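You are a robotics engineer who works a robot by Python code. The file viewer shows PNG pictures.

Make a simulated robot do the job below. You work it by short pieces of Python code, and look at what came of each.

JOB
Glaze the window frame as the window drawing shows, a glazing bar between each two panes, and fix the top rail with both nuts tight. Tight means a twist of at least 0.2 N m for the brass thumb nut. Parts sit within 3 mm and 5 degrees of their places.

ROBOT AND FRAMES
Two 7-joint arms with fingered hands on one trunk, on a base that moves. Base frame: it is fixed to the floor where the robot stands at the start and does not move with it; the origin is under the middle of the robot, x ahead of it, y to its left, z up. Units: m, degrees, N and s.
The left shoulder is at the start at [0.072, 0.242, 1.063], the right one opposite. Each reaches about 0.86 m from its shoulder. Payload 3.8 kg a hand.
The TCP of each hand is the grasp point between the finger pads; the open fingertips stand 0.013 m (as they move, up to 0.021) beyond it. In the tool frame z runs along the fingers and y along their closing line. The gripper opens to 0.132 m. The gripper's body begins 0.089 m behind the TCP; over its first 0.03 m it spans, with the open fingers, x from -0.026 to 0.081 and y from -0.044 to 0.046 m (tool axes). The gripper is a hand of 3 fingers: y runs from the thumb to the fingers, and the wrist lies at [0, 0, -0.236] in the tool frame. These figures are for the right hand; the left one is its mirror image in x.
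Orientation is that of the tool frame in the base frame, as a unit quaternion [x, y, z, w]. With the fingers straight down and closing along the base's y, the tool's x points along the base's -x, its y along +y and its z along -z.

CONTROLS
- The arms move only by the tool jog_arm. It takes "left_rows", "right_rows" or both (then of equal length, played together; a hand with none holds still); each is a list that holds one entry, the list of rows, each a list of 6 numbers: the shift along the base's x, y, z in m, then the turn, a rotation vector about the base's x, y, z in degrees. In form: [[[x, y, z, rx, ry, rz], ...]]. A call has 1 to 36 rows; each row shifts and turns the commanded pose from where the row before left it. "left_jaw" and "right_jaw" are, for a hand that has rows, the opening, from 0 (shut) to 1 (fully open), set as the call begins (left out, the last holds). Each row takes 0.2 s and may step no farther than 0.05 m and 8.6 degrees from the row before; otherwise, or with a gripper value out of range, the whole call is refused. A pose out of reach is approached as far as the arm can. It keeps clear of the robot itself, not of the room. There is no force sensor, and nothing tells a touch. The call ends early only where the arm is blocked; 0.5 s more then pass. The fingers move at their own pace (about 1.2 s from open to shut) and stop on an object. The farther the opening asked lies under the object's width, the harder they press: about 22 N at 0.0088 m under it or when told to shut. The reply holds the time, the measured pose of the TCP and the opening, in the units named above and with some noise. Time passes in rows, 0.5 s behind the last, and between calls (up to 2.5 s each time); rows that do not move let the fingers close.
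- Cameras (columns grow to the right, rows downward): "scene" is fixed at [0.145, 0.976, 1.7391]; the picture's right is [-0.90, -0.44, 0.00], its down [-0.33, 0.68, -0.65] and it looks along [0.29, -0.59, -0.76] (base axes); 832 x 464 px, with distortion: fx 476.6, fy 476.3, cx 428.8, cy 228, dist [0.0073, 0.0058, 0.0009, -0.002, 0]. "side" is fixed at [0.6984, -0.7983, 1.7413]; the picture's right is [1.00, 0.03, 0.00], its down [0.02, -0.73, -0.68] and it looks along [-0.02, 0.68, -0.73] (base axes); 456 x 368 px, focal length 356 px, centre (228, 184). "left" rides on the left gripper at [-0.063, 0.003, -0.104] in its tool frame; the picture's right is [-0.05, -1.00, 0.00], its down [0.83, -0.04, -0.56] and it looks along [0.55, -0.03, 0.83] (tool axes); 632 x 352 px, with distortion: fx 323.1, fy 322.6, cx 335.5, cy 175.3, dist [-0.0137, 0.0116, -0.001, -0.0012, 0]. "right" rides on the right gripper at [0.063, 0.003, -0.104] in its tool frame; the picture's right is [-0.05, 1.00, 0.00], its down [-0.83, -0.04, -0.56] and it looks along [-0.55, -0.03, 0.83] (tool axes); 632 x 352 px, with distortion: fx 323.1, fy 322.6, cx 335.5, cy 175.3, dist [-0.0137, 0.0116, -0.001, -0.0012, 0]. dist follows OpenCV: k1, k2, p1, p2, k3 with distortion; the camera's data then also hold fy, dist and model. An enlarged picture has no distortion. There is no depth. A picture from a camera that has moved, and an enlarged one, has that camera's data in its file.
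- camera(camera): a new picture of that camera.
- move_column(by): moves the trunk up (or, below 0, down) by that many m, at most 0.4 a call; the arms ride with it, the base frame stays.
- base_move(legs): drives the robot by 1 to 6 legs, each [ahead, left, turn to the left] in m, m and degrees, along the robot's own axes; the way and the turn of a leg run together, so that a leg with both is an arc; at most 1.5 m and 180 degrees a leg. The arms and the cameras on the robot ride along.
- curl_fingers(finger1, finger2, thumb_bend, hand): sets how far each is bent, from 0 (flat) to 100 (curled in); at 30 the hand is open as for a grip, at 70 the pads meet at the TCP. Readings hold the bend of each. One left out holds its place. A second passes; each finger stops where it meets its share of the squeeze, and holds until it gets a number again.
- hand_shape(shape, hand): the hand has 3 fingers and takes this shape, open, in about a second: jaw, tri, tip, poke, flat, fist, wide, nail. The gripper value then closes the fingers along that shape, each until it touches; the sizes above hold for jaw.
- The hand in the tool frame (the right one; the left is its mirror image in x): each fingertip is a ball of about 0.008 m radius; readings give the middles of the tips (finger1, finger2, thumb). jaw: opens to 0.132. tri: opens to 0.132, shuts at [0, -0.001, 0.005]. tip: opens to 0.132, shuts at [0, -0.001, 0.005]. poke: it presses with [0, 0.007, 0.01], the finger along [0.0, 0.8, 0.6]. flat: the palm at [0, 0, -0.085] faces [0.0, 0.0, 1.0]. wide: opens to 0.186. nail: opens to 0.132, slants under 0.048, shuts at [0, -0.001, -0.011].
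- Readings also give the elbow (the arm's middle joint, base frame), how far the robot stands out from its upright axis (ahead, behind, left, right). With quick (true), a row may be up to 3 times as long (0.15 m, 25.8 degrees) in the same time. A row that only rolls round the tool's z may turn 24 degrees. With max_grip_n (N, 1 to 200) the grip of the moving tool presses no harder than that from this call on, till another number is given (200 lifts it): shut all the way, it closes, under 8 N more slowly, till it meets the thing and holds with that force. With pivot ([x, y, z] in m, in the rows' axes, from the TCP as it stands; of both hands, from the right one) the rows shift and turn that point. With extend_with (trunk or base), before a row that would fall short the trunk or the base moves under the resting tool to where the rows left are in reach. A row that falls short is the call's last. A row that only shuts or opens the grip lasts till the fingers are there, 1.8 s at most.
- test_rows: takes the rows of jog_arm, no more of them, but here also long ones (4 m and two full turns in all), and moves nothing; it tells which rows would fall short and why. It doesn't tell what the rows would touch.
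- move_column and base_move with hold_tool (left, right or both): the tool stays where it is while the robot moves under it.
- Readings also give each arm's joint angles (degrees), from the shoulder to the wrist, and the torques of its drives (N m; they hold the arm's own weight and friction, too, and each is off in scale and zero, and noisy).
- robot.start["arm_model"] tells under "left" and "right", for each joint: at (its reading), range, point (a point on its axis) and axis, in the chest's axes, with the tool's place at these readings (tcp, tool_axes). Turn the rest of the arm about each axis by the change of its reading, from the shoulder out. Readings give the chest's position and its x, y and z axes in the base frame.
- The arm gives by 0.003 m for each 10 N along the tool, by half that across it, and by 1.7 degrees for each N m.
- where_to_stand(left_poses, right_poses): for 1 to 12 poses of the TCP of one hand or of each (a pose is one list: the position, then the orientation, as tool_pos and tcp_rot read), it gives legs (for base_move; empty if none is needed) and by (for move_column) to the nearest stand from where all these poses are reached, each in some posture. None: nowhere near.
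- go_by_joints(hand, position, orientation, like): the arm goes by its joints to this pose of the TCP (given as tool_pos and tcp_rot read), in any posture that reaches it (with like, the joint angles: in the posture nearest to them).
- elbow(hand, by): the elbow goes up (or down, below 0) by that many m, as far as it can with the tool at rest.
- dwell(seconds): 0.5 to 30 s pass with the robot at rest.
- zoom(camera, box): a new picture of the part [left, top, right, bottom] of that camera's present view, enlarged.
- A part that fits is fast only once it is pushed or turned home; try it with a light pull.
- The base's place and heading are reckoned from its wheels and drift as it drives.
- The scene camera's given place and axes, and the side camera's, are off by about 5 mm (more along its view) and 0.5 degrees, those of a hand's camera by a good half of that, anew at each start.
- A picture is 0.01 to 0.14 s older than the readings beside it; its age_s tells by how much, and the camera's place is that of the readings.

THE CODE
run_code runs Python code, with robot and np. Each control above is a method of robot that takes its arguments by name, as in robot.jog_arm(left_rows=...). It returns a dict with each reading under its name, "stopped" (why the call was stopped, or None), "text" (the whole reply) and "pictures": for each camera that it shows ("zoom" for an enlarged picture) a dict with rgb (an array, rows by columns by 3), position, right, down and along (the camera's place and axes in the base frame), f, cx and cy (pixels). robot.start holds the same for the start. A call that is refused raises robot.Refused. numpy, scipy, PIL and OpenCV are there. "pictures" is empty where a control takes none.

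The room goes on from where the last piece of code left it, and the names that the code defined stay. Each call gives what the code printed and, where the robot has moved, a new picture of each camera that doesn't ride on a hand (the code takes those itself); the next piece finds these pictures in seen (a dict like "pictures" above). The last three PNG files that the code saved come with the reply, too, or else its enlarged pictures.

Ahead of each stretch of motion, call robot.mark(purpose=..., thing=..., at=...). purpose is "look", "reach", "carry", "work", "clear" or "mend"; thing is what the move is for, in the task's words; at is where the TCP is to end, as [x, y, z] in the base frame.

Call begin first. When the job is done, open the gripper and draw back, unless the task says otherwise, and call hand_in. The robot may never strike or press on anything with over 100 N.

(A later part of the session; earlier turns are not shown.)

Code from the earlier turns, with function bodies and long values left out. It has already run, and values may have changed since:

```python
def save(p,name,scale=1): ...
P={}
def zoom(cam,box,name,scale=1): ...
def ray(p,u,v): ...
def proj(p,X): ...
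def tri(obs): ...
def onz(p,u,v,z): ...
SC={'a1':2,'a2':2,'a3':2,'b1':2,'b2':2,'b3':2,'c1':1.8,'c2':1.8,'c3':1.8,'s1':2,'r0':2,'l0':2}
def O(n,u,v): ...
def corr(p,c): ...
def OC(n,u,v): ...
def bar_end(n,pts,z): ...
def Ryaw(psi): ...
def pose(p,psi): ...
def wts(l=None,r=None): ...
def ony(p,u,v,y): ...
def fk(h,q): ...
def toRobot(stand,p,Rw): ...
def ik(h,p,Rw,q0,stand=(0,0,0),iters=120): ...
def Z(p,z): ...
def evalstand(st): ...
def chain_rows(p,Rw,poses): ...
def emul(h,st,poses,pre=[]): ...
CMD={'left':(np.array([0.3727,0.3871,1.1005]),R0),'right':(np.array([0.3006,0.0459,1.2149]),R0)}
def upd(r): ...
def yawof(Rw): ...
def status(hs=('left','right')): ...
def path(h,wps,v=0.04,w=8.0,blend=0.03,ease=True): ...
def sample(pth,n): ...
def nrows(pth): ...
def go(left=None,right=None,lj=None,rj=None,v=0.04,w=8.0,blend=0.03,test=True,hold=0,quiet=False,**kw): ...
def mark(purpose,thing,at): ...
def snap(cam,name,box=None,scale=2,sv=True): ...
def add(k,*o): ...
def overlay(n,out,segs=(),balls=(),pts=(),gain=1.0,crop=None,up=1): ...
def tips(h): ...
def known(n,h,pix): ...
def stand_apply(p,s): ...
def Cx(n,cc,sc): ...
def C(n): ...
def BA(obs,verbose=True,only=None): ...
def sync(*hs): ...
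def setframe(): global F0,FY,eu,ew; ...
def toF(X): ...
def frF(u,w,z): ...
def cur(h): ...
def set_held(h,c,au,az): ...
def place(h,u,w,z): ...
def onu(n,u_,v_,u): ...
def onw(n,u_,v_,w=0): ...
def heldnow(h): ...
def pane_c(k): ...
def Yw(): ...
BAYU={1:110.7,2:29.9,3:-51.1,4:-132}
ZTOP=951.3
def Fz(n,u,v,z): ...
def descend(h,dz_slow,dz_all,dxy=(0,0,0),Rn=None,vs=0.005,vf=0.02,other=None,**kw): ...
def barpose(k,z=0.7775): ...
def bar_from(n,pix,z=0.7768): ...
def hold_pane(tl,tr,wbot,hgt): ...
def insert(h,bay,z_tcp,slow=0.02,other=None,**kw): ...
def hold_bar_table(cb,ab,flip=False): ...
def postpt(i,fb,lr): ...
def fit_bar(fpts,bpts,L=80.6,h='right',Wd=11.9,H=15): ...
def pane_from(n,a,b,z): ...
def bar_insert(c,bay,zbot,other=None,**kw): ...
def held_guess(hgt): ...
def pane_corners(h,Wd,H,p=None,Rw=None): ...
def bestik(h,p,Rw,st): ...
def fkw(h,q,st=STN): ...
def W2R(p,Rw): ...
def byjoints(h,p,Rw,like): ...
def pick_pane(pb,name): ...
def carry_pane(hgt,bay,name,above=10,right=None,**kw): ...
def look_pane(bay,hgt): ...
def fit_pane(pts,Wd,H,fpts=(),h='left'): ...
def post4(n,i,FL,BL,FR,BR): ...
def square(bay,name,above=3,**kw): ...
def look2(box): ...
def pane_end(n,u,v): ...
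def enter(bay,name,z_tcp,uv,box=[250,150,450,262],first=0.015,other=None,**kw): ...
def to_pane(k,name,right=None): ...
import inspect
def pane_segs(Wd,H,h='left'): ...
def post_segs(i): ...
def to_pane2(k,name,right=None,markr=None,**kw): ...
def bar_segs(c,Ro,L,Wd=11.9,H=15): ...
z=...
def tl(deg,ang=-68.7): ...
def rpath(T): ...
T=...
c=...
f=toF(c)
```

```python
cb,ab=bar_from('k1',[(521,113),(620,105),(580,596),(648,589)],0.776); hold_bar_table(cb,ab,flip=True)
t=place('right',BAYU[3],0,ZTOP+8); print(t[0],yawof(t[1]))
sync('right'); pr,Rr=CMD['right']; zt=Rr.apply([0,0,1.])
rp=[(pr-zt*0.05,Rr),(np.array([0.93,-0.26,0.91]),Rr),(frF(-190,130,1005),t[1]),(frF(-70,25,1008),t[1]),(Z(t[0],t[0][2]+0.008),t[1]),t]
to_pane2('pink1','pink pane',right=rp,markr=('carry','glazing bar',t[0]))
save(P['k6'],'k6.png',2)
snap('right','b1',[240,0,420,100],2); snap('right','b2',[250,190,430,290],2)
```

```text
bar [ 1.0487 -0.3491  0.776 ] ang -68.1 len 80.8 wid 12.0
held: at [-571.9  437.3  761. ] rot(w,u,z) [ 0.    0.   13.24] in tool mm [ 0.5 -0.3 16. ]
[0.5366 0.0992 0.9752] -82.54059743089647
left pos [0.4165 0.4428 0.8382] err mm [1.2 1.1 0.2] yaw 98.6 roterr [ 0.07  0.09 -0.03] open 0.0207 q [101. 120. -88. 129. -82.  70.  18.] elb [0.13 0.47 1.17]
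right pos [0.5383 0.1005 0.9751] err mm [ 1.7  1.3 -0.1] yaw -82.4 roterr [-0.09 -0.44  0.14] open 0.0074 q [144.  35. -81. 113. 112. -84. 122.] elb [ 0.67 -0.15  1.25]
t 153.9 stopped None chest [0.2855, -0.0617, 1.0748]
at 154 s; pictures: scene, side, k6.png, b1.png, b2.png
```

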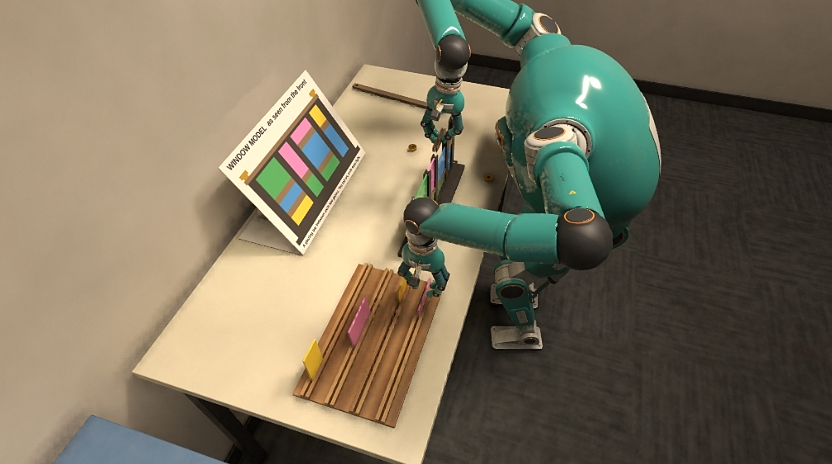

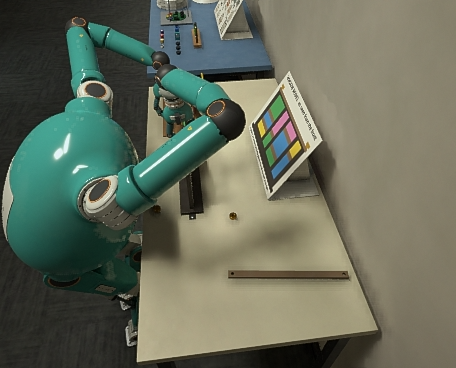

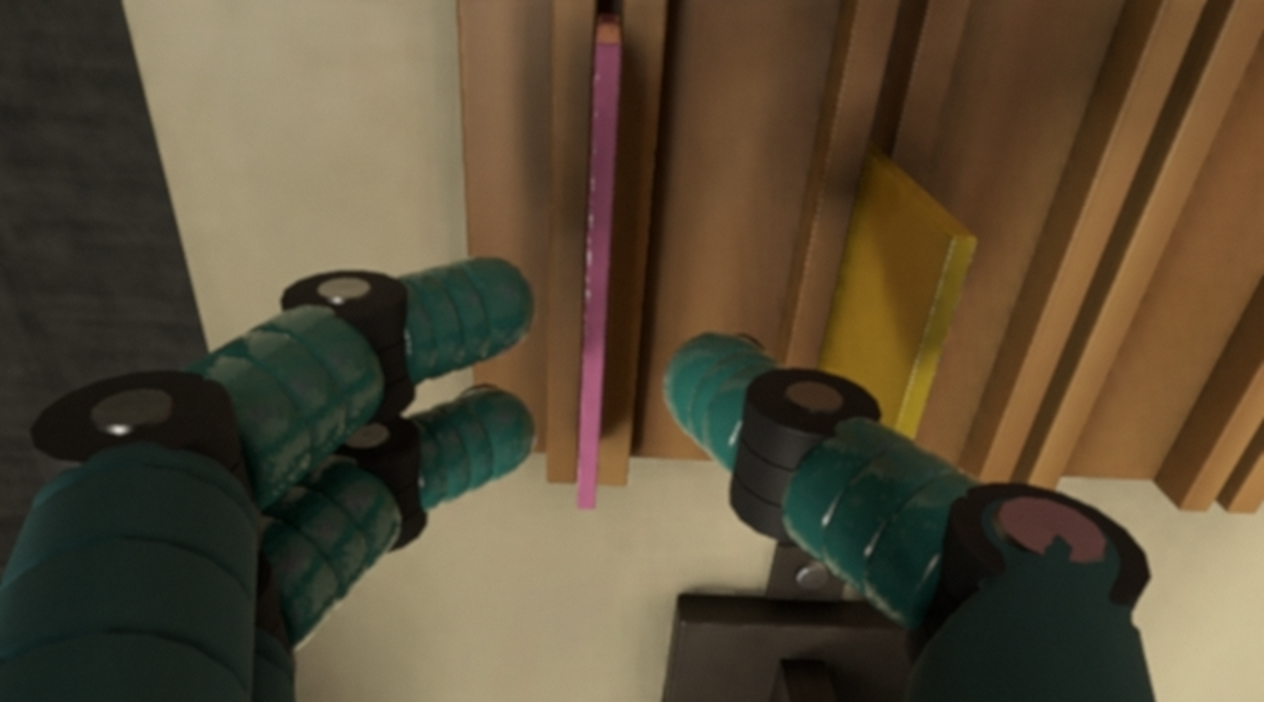

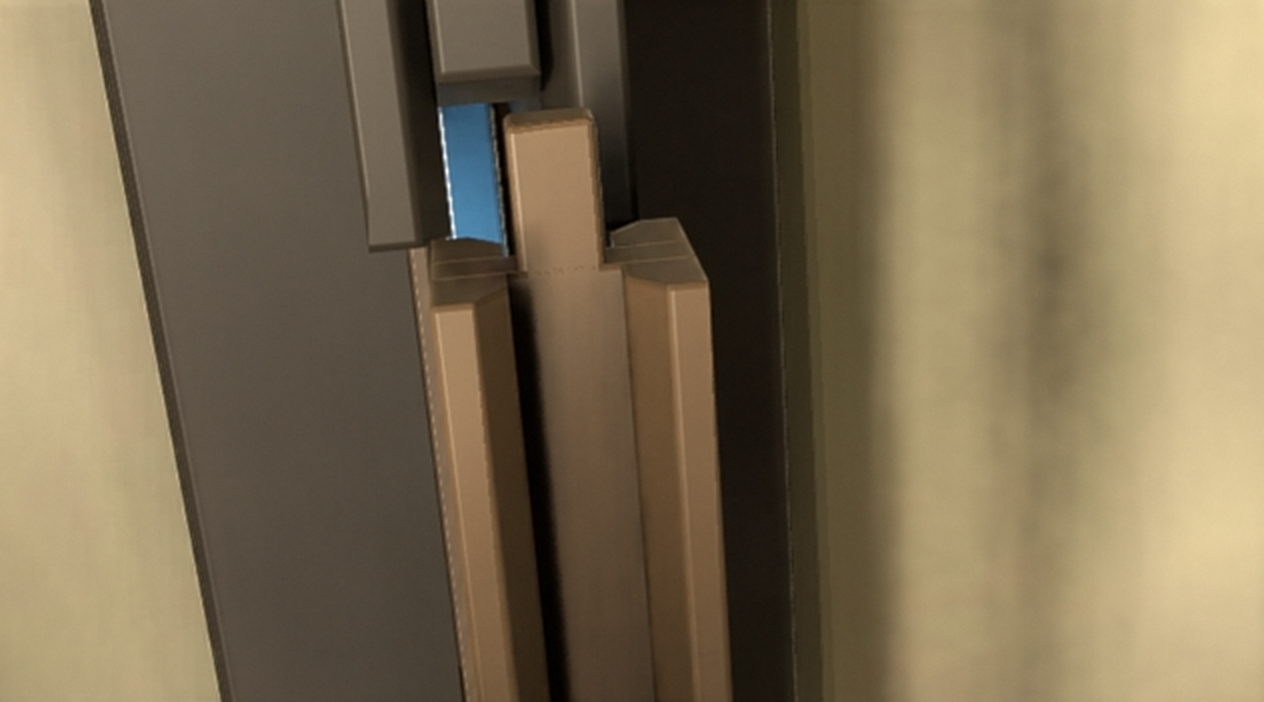

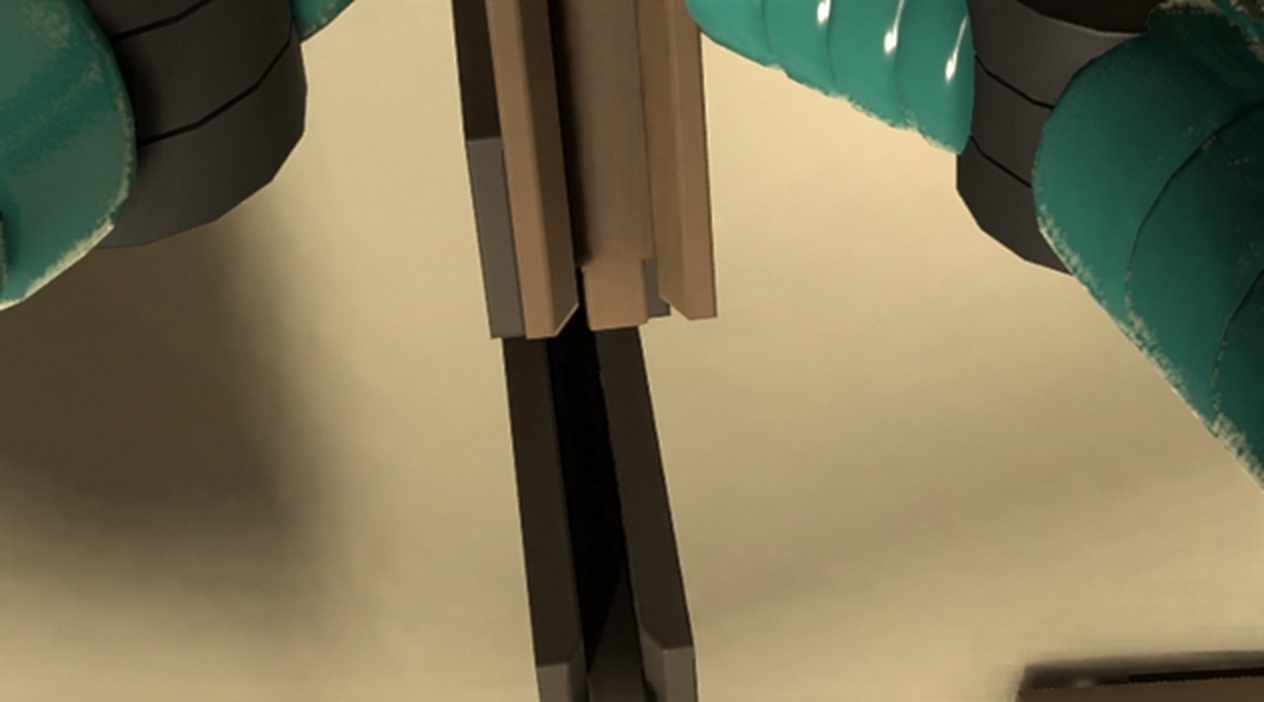

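```python
snap('scene','s1',[410,105,480,185],1.5,sv=False)
fp=[('b1',368,251,postpt(3,'F','R')),('b2',467,139,postpt(4,'F','L')),('b2',491,338,postpt(4,'F','R')),('b2',671,316,postpt(4,'B','R')),('b2',536,666,postpt(5,'F','L')),('b2',694,646,postpt(5,'B','L'))]
bp=[('b1',433,306,(1,-1,1)),('b1',708,283,(1,1,1)),('b1',428,241,(1,-1,0)),('b1',677,217,(1,1,0)),('b2',527,339,(-1,-1,1)),('b2',717,317,(-1,1,1))]
c=fit_bar(fp,bp,L=80.6)
overlay('s1','o1.png',bar_segs(c,heldnow('right')[1],80.6)+post_segs(4)+post_segs(3)+[(frF(-5,0,906.3),frF(-97,0,906.3),(255,255,0))],gain=1.4)
pb,ap=pane_from('k6',(608,43),(586,507),0.8079)
```

```text
cam shift [-1.8  0.6 -0.5] rms 0.57
bar bottom centre [-48.79   2.1  959.21] rot(w,u,z) [-0.56 -0.78  0.01] in tool [ 1.   1.5 15.7]
pane [0.4151 0.4416 0.8079] len 92.4 ang 98.9
at 154 s; pictures: o1.png
```

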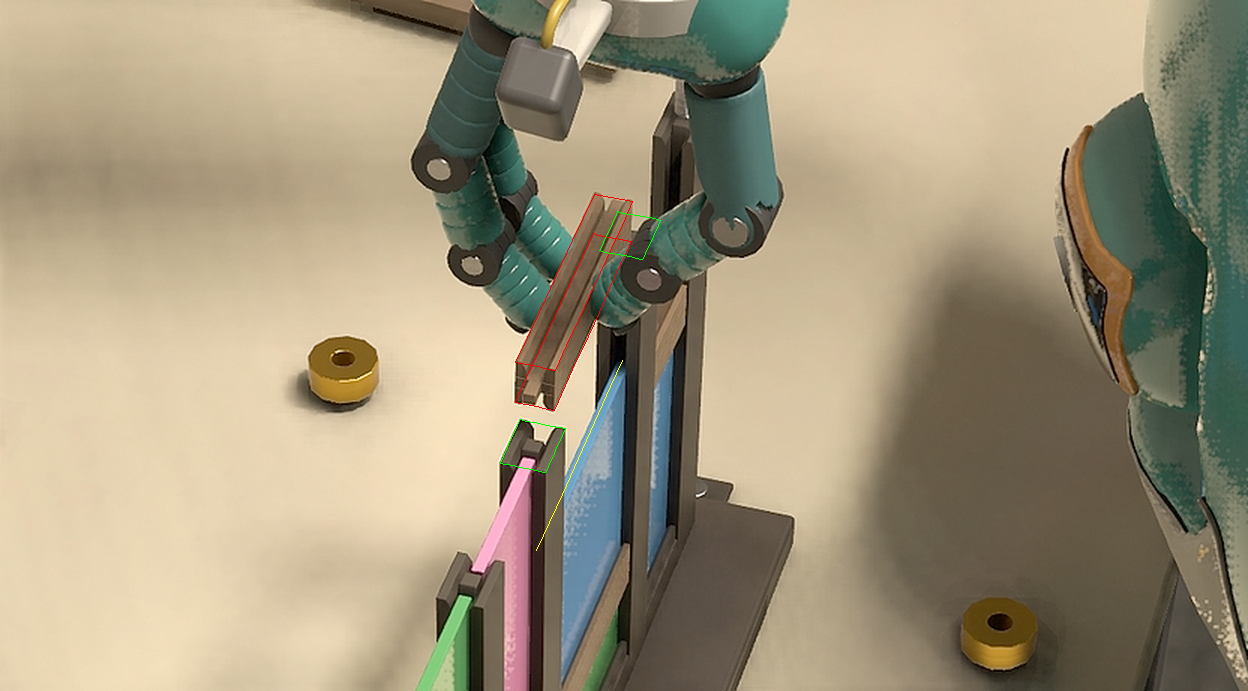

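```python
sync('left'); g=Z(pb,pb[2]-0.008)
mark('carry','glazing bar',Z(CMD['right'][0],0.918))
bar_insert(c,3,902.8,other=[(g,Yw())])
snap('right','b1',[220,0,450,290],2); snap('scene','s1',[410,105,480,185],1.5)
```

```text
corr -2.3074026769814395 -2.098836776188091
right pos [0.5372 0.0984 0.9184] err mm [ 2.4 -0.1  0.2] yaw -82.2 roterr [0.07 0.09 0.17] open 0.0074 q [139.  32. -85. 117. 105. -79. 126.] elb [ 0.68 -0.13  1.22]
left pos [0.4144 0.4381 0.8008] err mm [-0.6 -3.6  0.9] yaw 98.8 roterr [0.16 0.01 0.13] open 0.0207 q [ 97. 117. -91. 130. -87.  63.  21.] elb [0.14 0.47 1.17]
t 155.9 stopped None chest [0.2854, -0.0617, 1.0748]
[10.88, 3.33, 6.24, -2.04, -0.28, -0.11, -0.04]
at 156 s; pictures: scene, side, b1.png, s1.png
```

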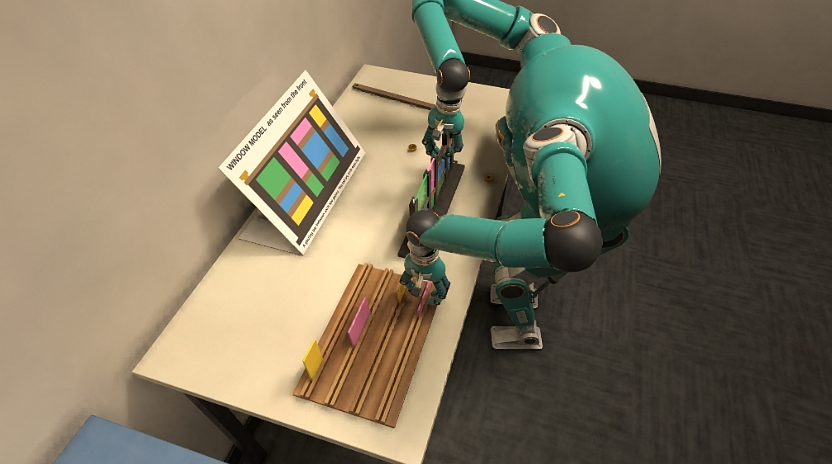

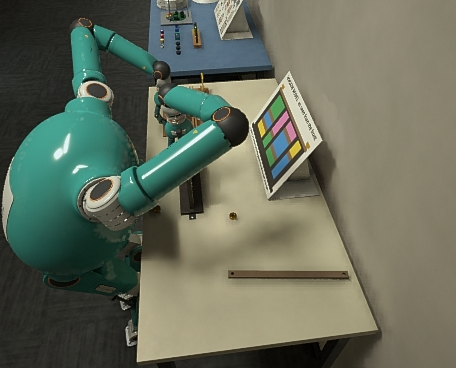

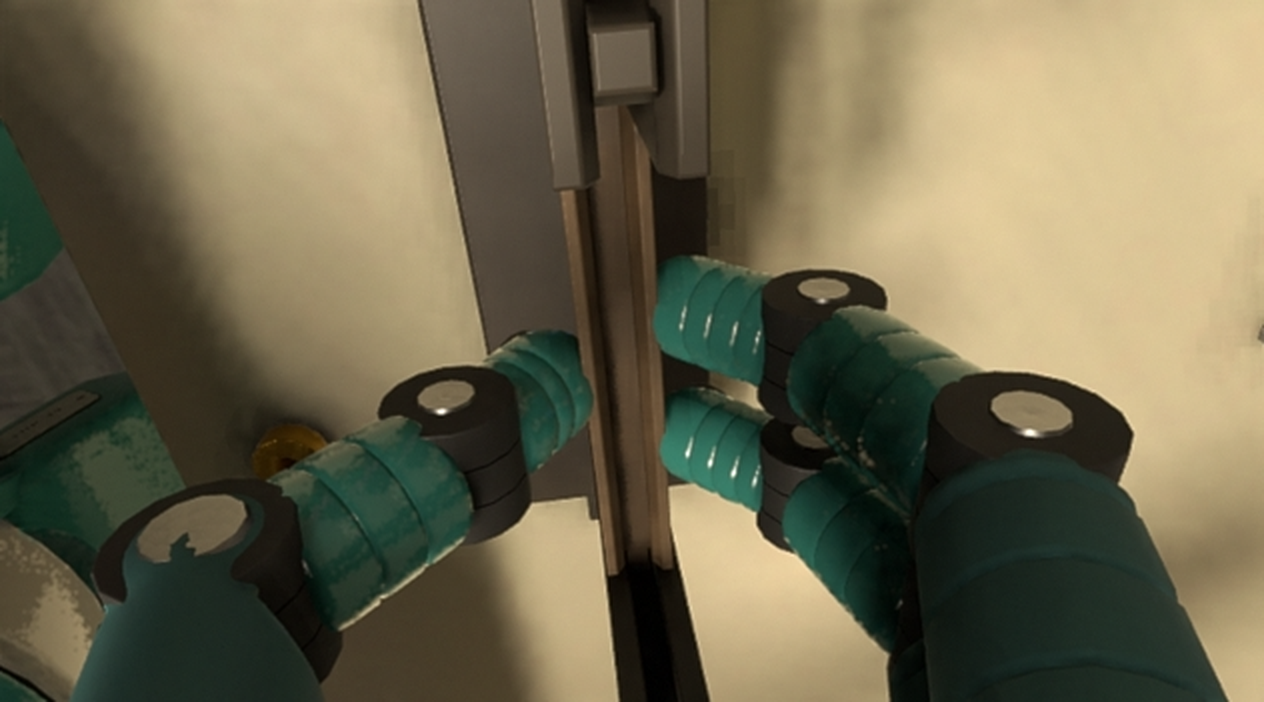

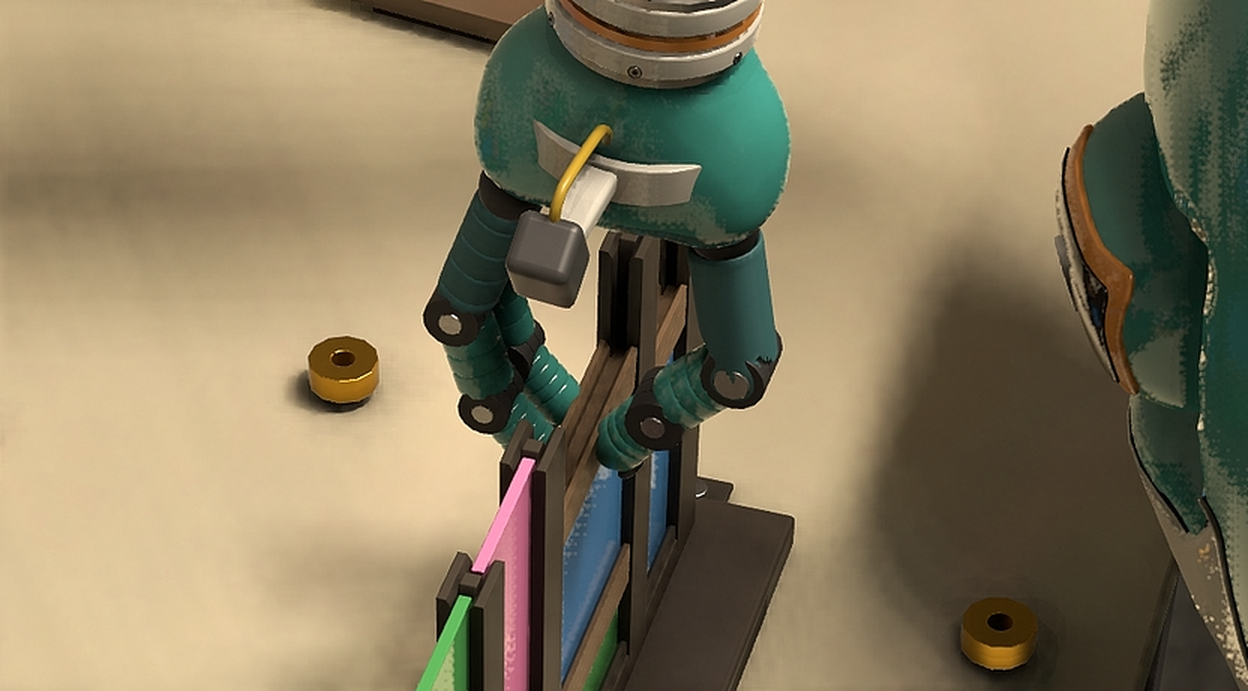

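```python
sync('right'); mark('clear','glazing bar',CMD['right'][0])
go(left=[],right=[],lj=0,rj=0.28,max_grip_n=14)
snap('side','r1',[222,250,292,300],2.5); snap('side','r2',[286,250,356,300],2.5); snap('scene','r3',[345,72,445,118],2)
```

```text
left pos [0.4155 0.4393 0.7983] err mm [ 0.5 -2.4 -1.6] yaw 98.8 roterr [0.16 0.01 0.13] open 0.0003 q [ 97. 117. -91. 130. -88.  63.  21.] elb [0.14 0.47 1.17]
right pos [0.5371 0.0983 0.9186] err mm [-0.1 -0.1  0.2] yaw -82.2 roterr [0.07 0.09 0.17] open 0.0361 q [139.  32. -85. 117. 105. -79. 126.] elb [ 0.68 -0.13  1.22]
t 157.6 stopped None chest [0.2854, -0.0616, 1.0748]
at 158 s; pictures: scene, side, r1.png, r2.png, r3.png
```

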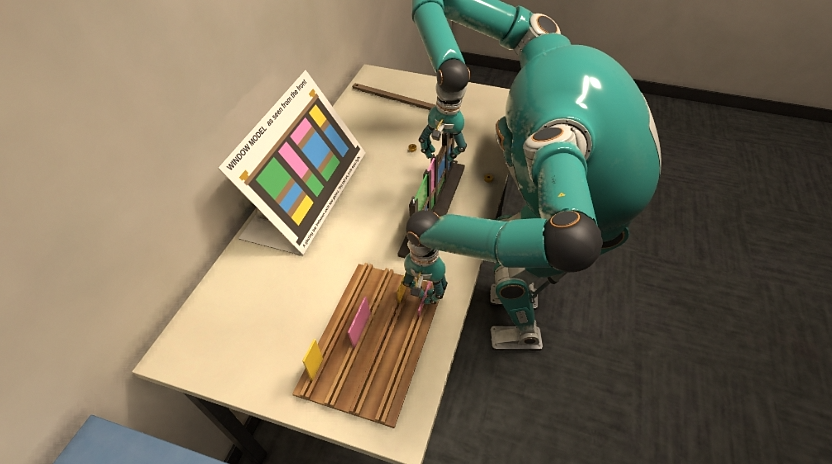

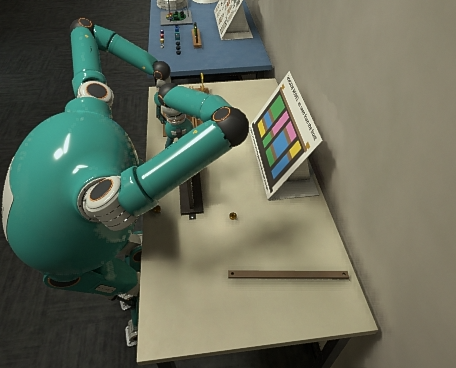

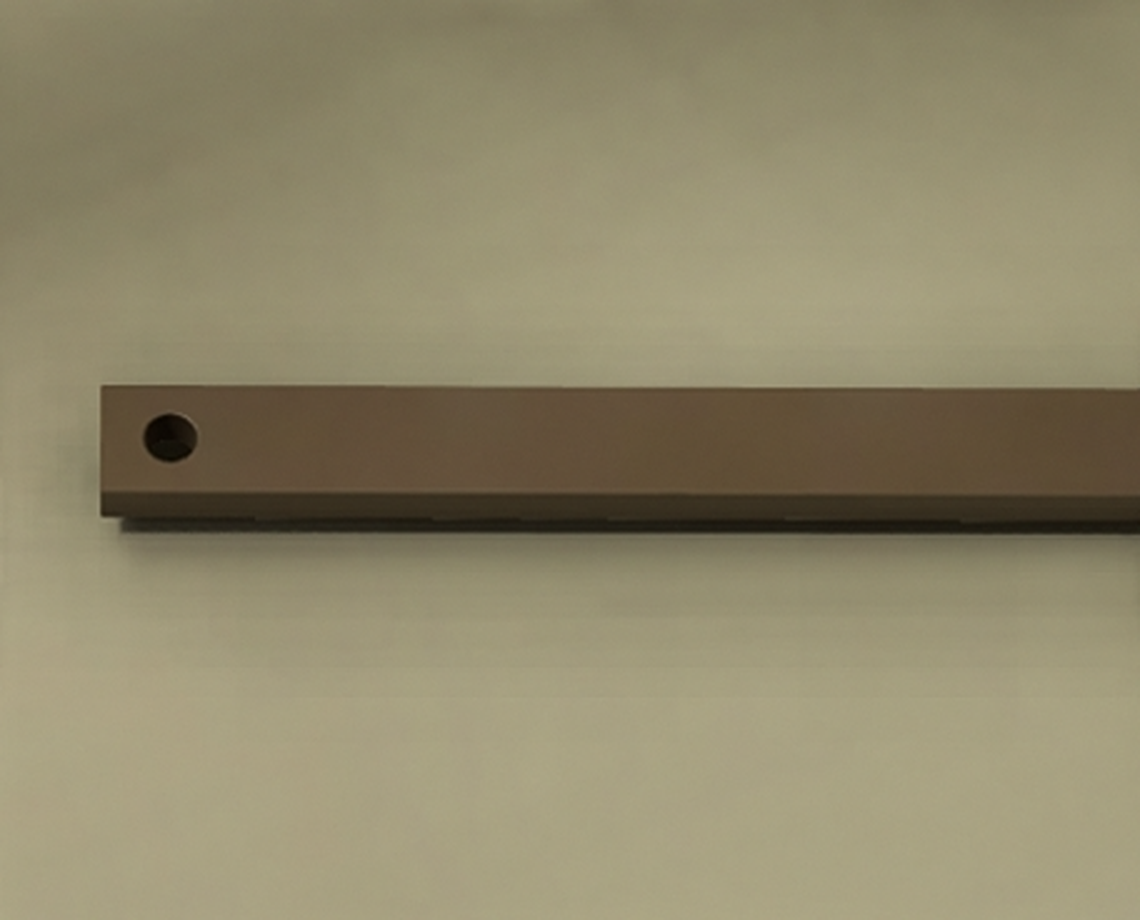

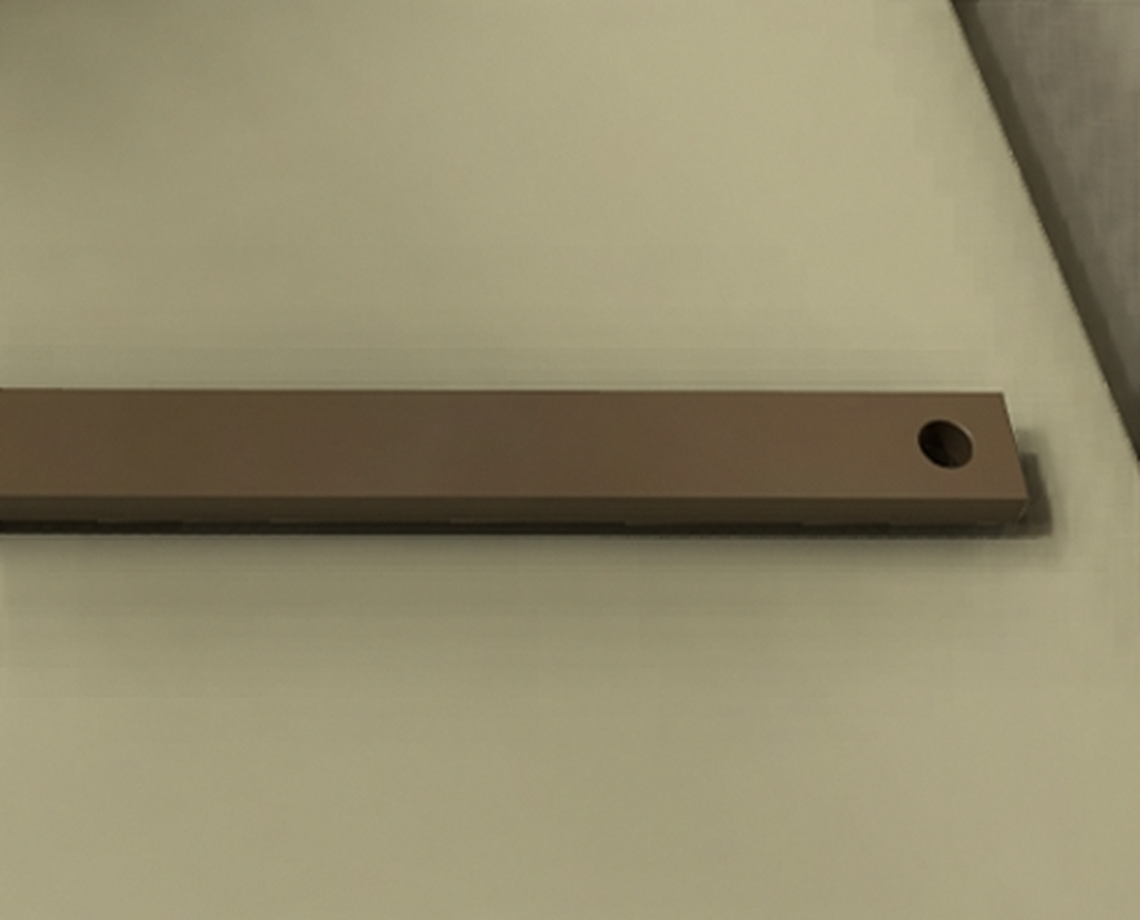

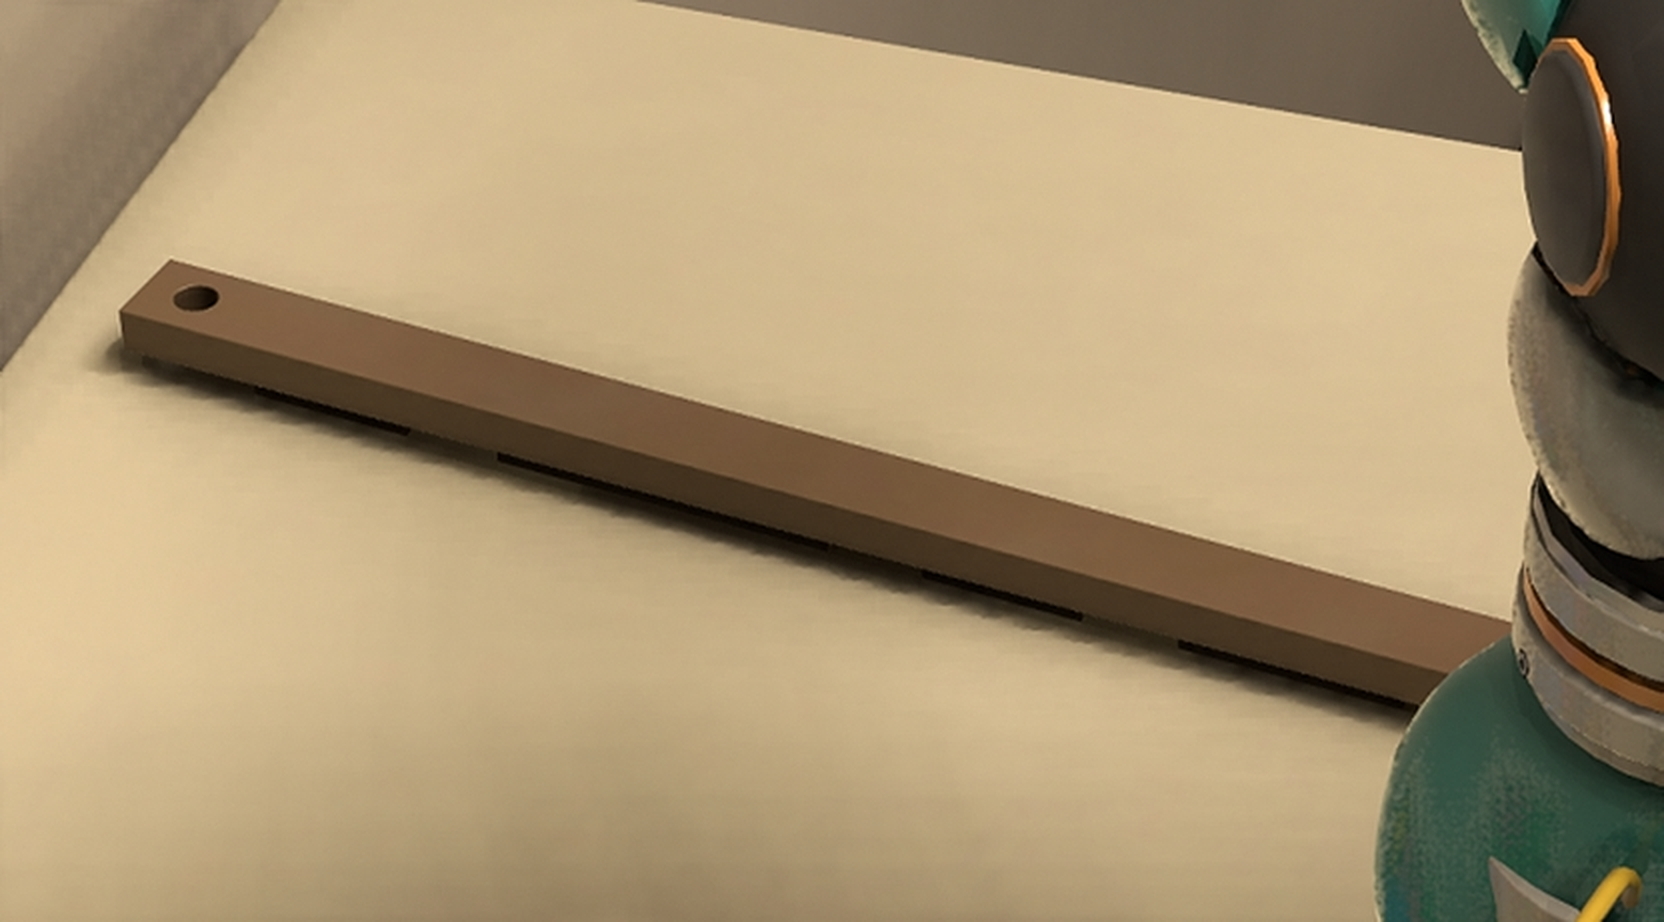

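```python
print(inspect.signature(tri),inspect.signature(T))
def tri2(*obs):
    A=np.zeros((3,3));b=np.zeros(3);rs=[]
    for n,u,v in obs:
        o,d=ray(*OC(n,u,v)); d=d/np.linalg.norm(d); M=np.eye(3)-np.outer(d,d); A+=M;b+=M@o; rs.append((o,M))
    X=np.linalg.solve(A,b); return X,[round(float(np.linalg.norm(M@(X-o))*1000),2) for o,M in rs]
print('far hole',tri2(('r2',945,444),('r3',196,298)))
print('far corners',tri2(('r2',1003,393),('r3',121,312)),tri2(('r2',1027,498),('r3',171,260)))
for z in (0.776,0.777,0.778):
    a=onz(*OC('r1',170,438),z); b=onz(*OC('r2',945,444),z); print(z,a,b,np.linalg.norm(b-a),np.degrees(np.arctan2(*(b-a)[1::-1])))
z=0.777
f=lambda n,u,v:onz(*OC(n,u,v),z)
print('width',np.linalg.norm(f('r1',101,386)-f('r1',101,491)),'hole',np.linalg.norm(f('r1',143,438)-f('r1',198,438)),'end',np.linalg.norm(f('r1',101,438)-f('r1',170,438)))
# thickness: same corner, lower edge
for n,(u,v),(u2,v2) in (('r1',(101,491),(101,517)),('r3',(121,312),(124,347))):
    X=f(n,u,v)
    for dz in (0.008,0.009,0.01,0.011,0.012): print(n,dz,proj(C(n),X-[0,0,dz])[0]*SC[n])
```

```text
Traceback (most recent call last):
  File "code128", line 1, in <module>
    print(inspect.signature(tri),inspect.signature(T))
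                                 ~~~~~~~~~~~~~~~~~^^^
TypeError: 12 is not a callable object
at 158 s; pictures: none, as the robot has not moved
```

```python
def tri2(*obs):
    A=np.zeros((3,3));b=np.zeros(3);rs=[]
    for n,u,v in obs:
        o,d=ray(*OC(n,u,v)); d=d/np.linalg.norm(d); M=np.eye(3)-np.outer(d,d); A+=M;b+=M@o; rs.append((o,M))
    X=np.linalg.solve(A,b); return X,[round(float(np.linalg.norm(M@(X-o))*1000),2) for o,M in rs]
print('far hole',tri2(('r2',945,444),('r3',196,298)))
print('far corners',tri2(('r2',1003,393),('r3',121,312)),tri2(('r2',1027,498),('r3',171,260)))
for z in (0.776,0.777,0.778):
    a=onz(*OC('r1',170,438),z); b=onz(*OC('r2',945,444),z); print(z,a,b,np.linalg.norm(b-a),np.degrees(np.arctan2(*(b-a)[1::-1])))
z=0.777
f=lambda n,u,v:onz(*OC(n,u,v),z)
print('width',np.linalg.norm(f('r1',101,386)-f('r1',101,491)),'hole',np.linalg.norm(f('r1',143,438)-f('r1',198,438)),'end',np.linalg.norm(f('r1',101,438)-f('r1',170,438)))
for n,(u,v),(u2,v2) in (('r1',(101,491),(101,517)),('r3',(121,312),(124,347))):
    X=f(n,u,v)
    for dz in (0.008,0.009,0.01,0.011,0.012): print(n,dz,proj(C(n),X-[0,0,dz])[0]*SC[n])
```

```text
far hole (array([ 1.0355, -0.2615,  0.7769]), [0.2, 0.2])
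far corners (array([ 1.0481, -0.2507,  0.7764]), [0.53, 0.53]) (array([ 1.0483, -0.272 ,  0.7767]), [0.23, 0.23])
0.776 [ 0.7022 -0.2686  0.776 ] [ 1.036  -0.2609  0.776 ] 0.3339383882298898 1.3154026634726144
0.777 [ 0.7022 -0.2691  0.777 ] [ 1.0357 -0.2615  0.777 ] 0.3335915181856243 1.3154026634726217
0.778 [ 0.7022 -0.2697  0.778 ] [ 1.0353 -0.262   0.778 ] 0.3332446481413587 1.3154026634726104
width 0.021317710069559653 hole 0.010099959856237989 end 0.012670641093374528
r1 0.008 [100.926  512.3286]
r1 0.009 [100.9168 514.9782]
r1 0.01 [100.9076 517.624 ]
r1 0.011 [100.8985 520.2663]
r1 0.012 [100.8893 522.9049]
r3 0.008 [125.5965 344.5365]
r3 0.009 [126.1688 348.5874]
r3 0.01 [126.7406 352.6347]
r3 0.011 [127.3119 356.6785]
r3 0.012 [127.8826 360.7186]
at 158 s; pictures: none, as the robot has not moved
```

```python
RH1=onz(*OC('r1',170,438),0.7767); RH2=onz(*OC('r2',945,444),0.7767); RC=(RH1+RH2)/2; RA=1.31; print(RC)
pr=CMD['right'][0]; Rr=CMD['right'][1]
rp=[(Z(pr,1.0),Rr),(frF(-190,110,1005),Ryaw(-65)),(Z(RC,0.87),Ryaw(-2)),(Z(RC,0.806),Ryaw(RA))]
sync('left')
carry_pane(39,3,'pink pane',right=rp)
snap('right','k1',None,2)
```

```text
[ 0.869  -0.2651  0.7767]
left pos [0.5369 0.0999 0.9914] err mm [-1.1  0.  -0.9] yaw 98.7 roterr [ 0.03 -0.    0.05] open 0.0003 q [131.  57. -70. 125. -61.  92.  86.] elb [0.45 0.39 1.21]
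right pos [ 0.8676 -0.265   0.8065] err mm [-1.4  0.1  0.5] yaw 1.1 roterr [-0.23 -0.12 -0.18] open 0.0365 q [ 97.  91. -81.  99.  97. -74. -39.] elb [ 0.67 -0.47  1.12]
t 161.7 stopped None chest [0.2864, -0.062, 1.0755]
at 162 s; pictures: scene, side, k1.png
```

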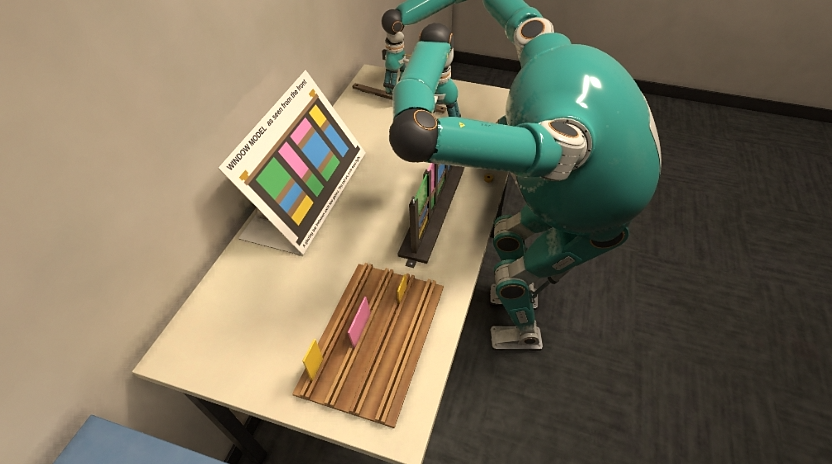

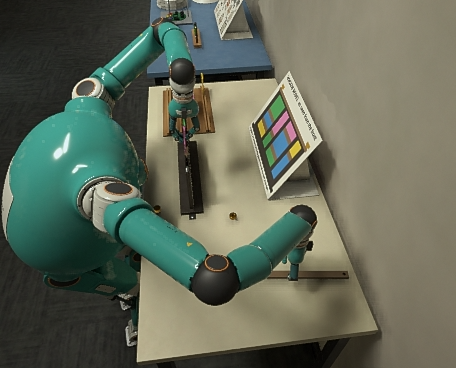

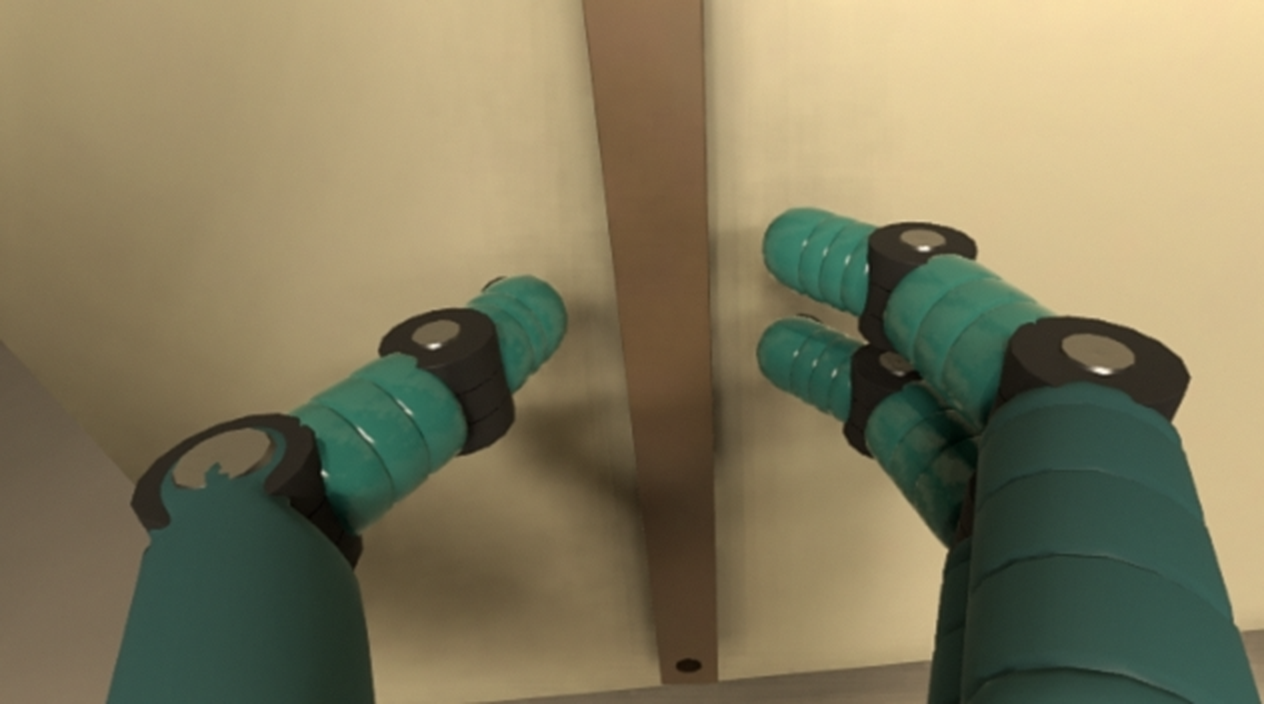

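```python
snap('left','j4',[240,0,440,112],2); snap('left','j5',[250,180,450,292],2); snap('side','j3',[152,112,222,182],2.5)
```

```text
at 162 s; pictures: j4.png, j5.png, j3.png
```

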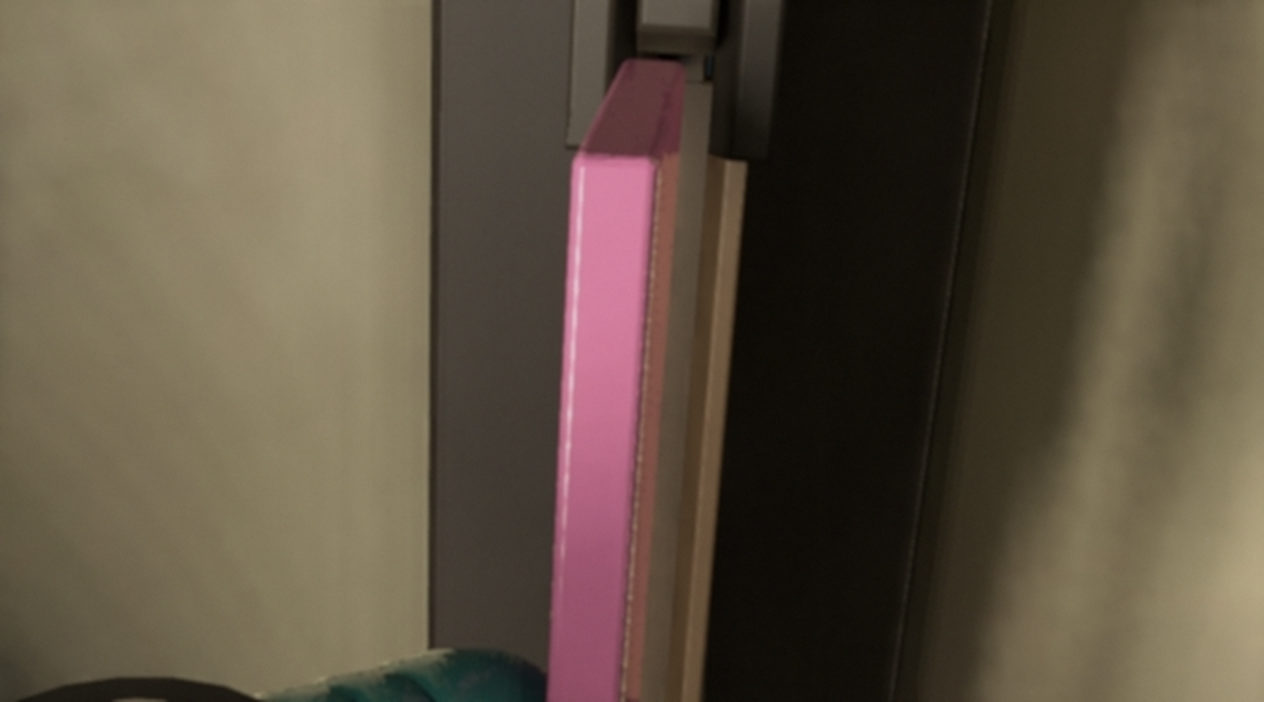

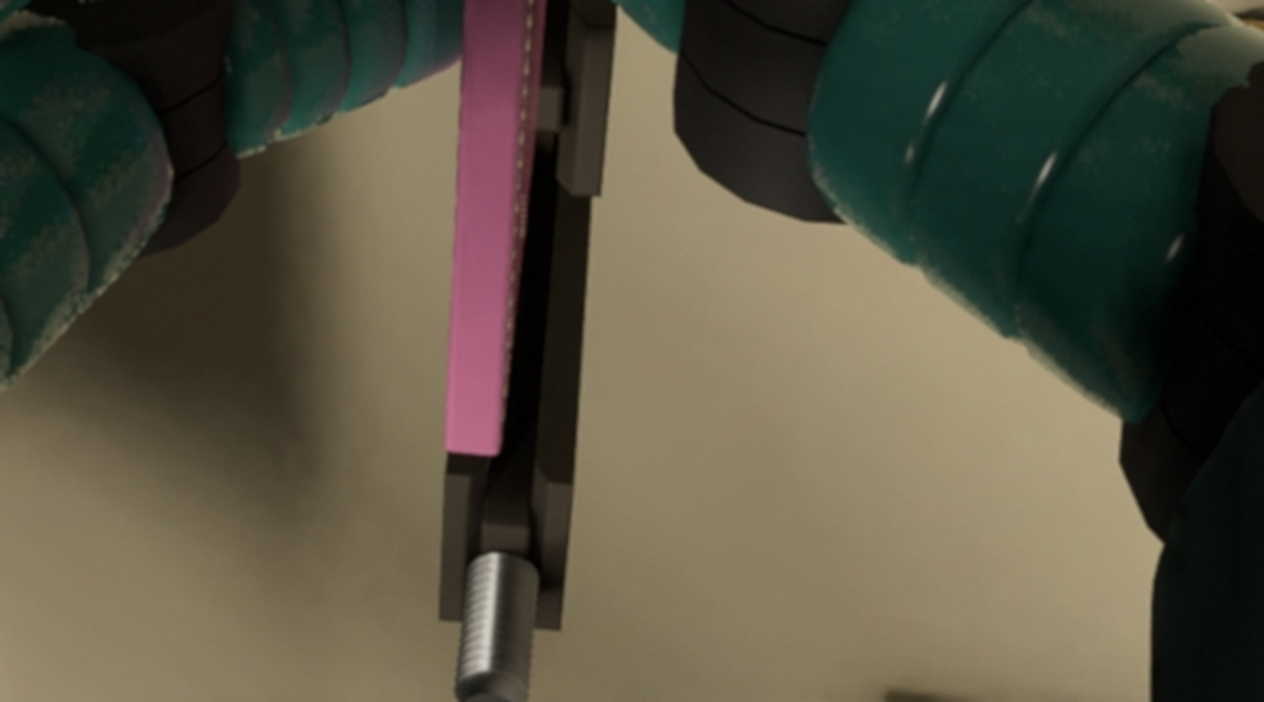

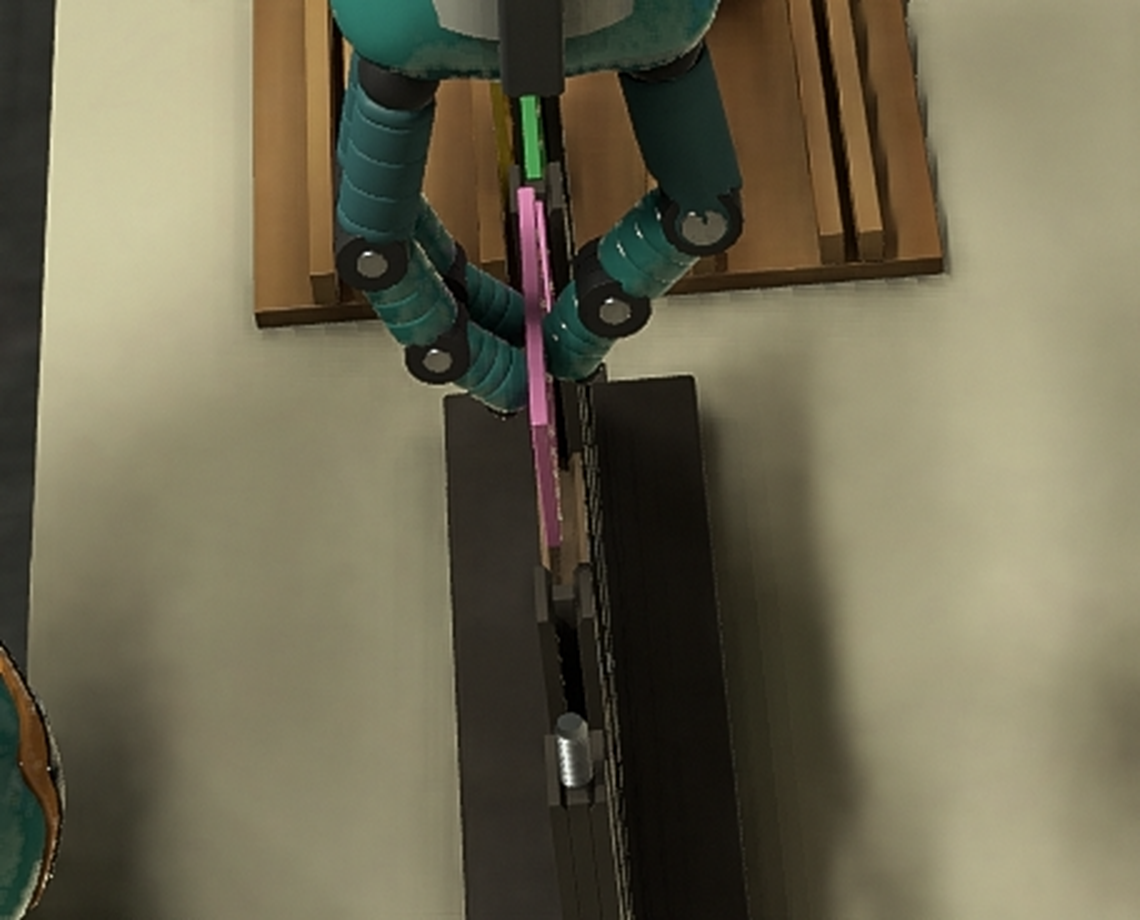

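```python
c=fit_pane([('j4',653,60,(1,0)),('j4',615,154,(1,1)),('j5',473,455,(-1,1)),('j3',526,188,(1,1)),('j3',540,423,(-1,1)),('j3',554,546,(-1,0))],92,39,post4('j4',3,None,None,(568,147),(769,160))+post4('j5',4,None,(612,30),None,(600,196))+post4('j5',5,(444,475),(571,485),(439,620),(560,630)))
f=lambda u,v:onz(*OC('k1',u,v),0.7767)
a=(f(583,0)+f(703,0))/2; b=(f(663,685)+f(718,683))/2; h=f(688,665); d=(b-a)/np.linalg.norm(b-a)
print(a,b,h,np.degrees(np.arctan2(d[1],d[0])),np.linalg.norm(f(583,0)-f(703,0)),a+d*((RC-a)@d))
```

```text
cam shift [ 1.   0.7 -0.9] rms 0.6 bottom centre [-49.31  -1.08 961.52] +-u 0.16 rot(w,u,z) [-0.41 -0.04 -0.13] in tool [-1.6 -1.7 29.8]
[ 0.8175 -0.2676  0.7767] [ 1.0453 -0.2626  0.7767] [ 1.0323 -0.2633  0.7767] 1.2598896449996213 0.021474560854849452 [ 0.869  -0.2664  0.7767]
at 162 s; pictures: none, as the robot has not moved
```

```python
sync('right'); g=np.array([0.8685,-0.2661,0.7767])
square(3,'pink pane',right=[(g,Ryaw(1.3))])
mark('reach','top rail',g); go(right=[],rj=0,max_grip_n=22)
snap('right','k1',None,2,sv=False)
snap('left','j4',[240,0,440,112],2); snap('left','j5',[250,180,450,292],2); snap('side','j3',[152,112,222,182],2.5)
```

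```text
left pos [0.5382 0.0982 0.9855] err mm [-0.1  0.1  1.3] yaw 98.8 roterr [ 0.24  0.11 -0.08] open 0.0003 q [131.  56. -70. 125. -62.  92.  86.] elb [0.45 0.39 1.21]
right pos [ 0.8677 -0.2672  0.776 ] err mm [-0.8 -1.1 -0.7] yaw 1.1 roterr [-0.23 -0.   -0.17] open 0.0365 q [ 94.  90. -82.  98.  95. -71. -39.] elb [ 0.67 -0.47  1.11]
t 163.0 stopped None chest [0.2865, -0.0621, 1.0755]
right pos [ 0.8678 -0.267   0.7755] err mm [-0.7 -0.9 -1.2] yaw 1.1 roterr [-0.23 -0.   -0.17] open 0.0187 q [ 94.  90. -82.  98.  95. -70. -39.] elb [ 0.67 -0.47  1.11]
t 164.2 stopped None chest [0.2867, -0.0621, 1.0754]
at 164 s; pictures: scene, side, j4.png, j5.png, j3.png
```

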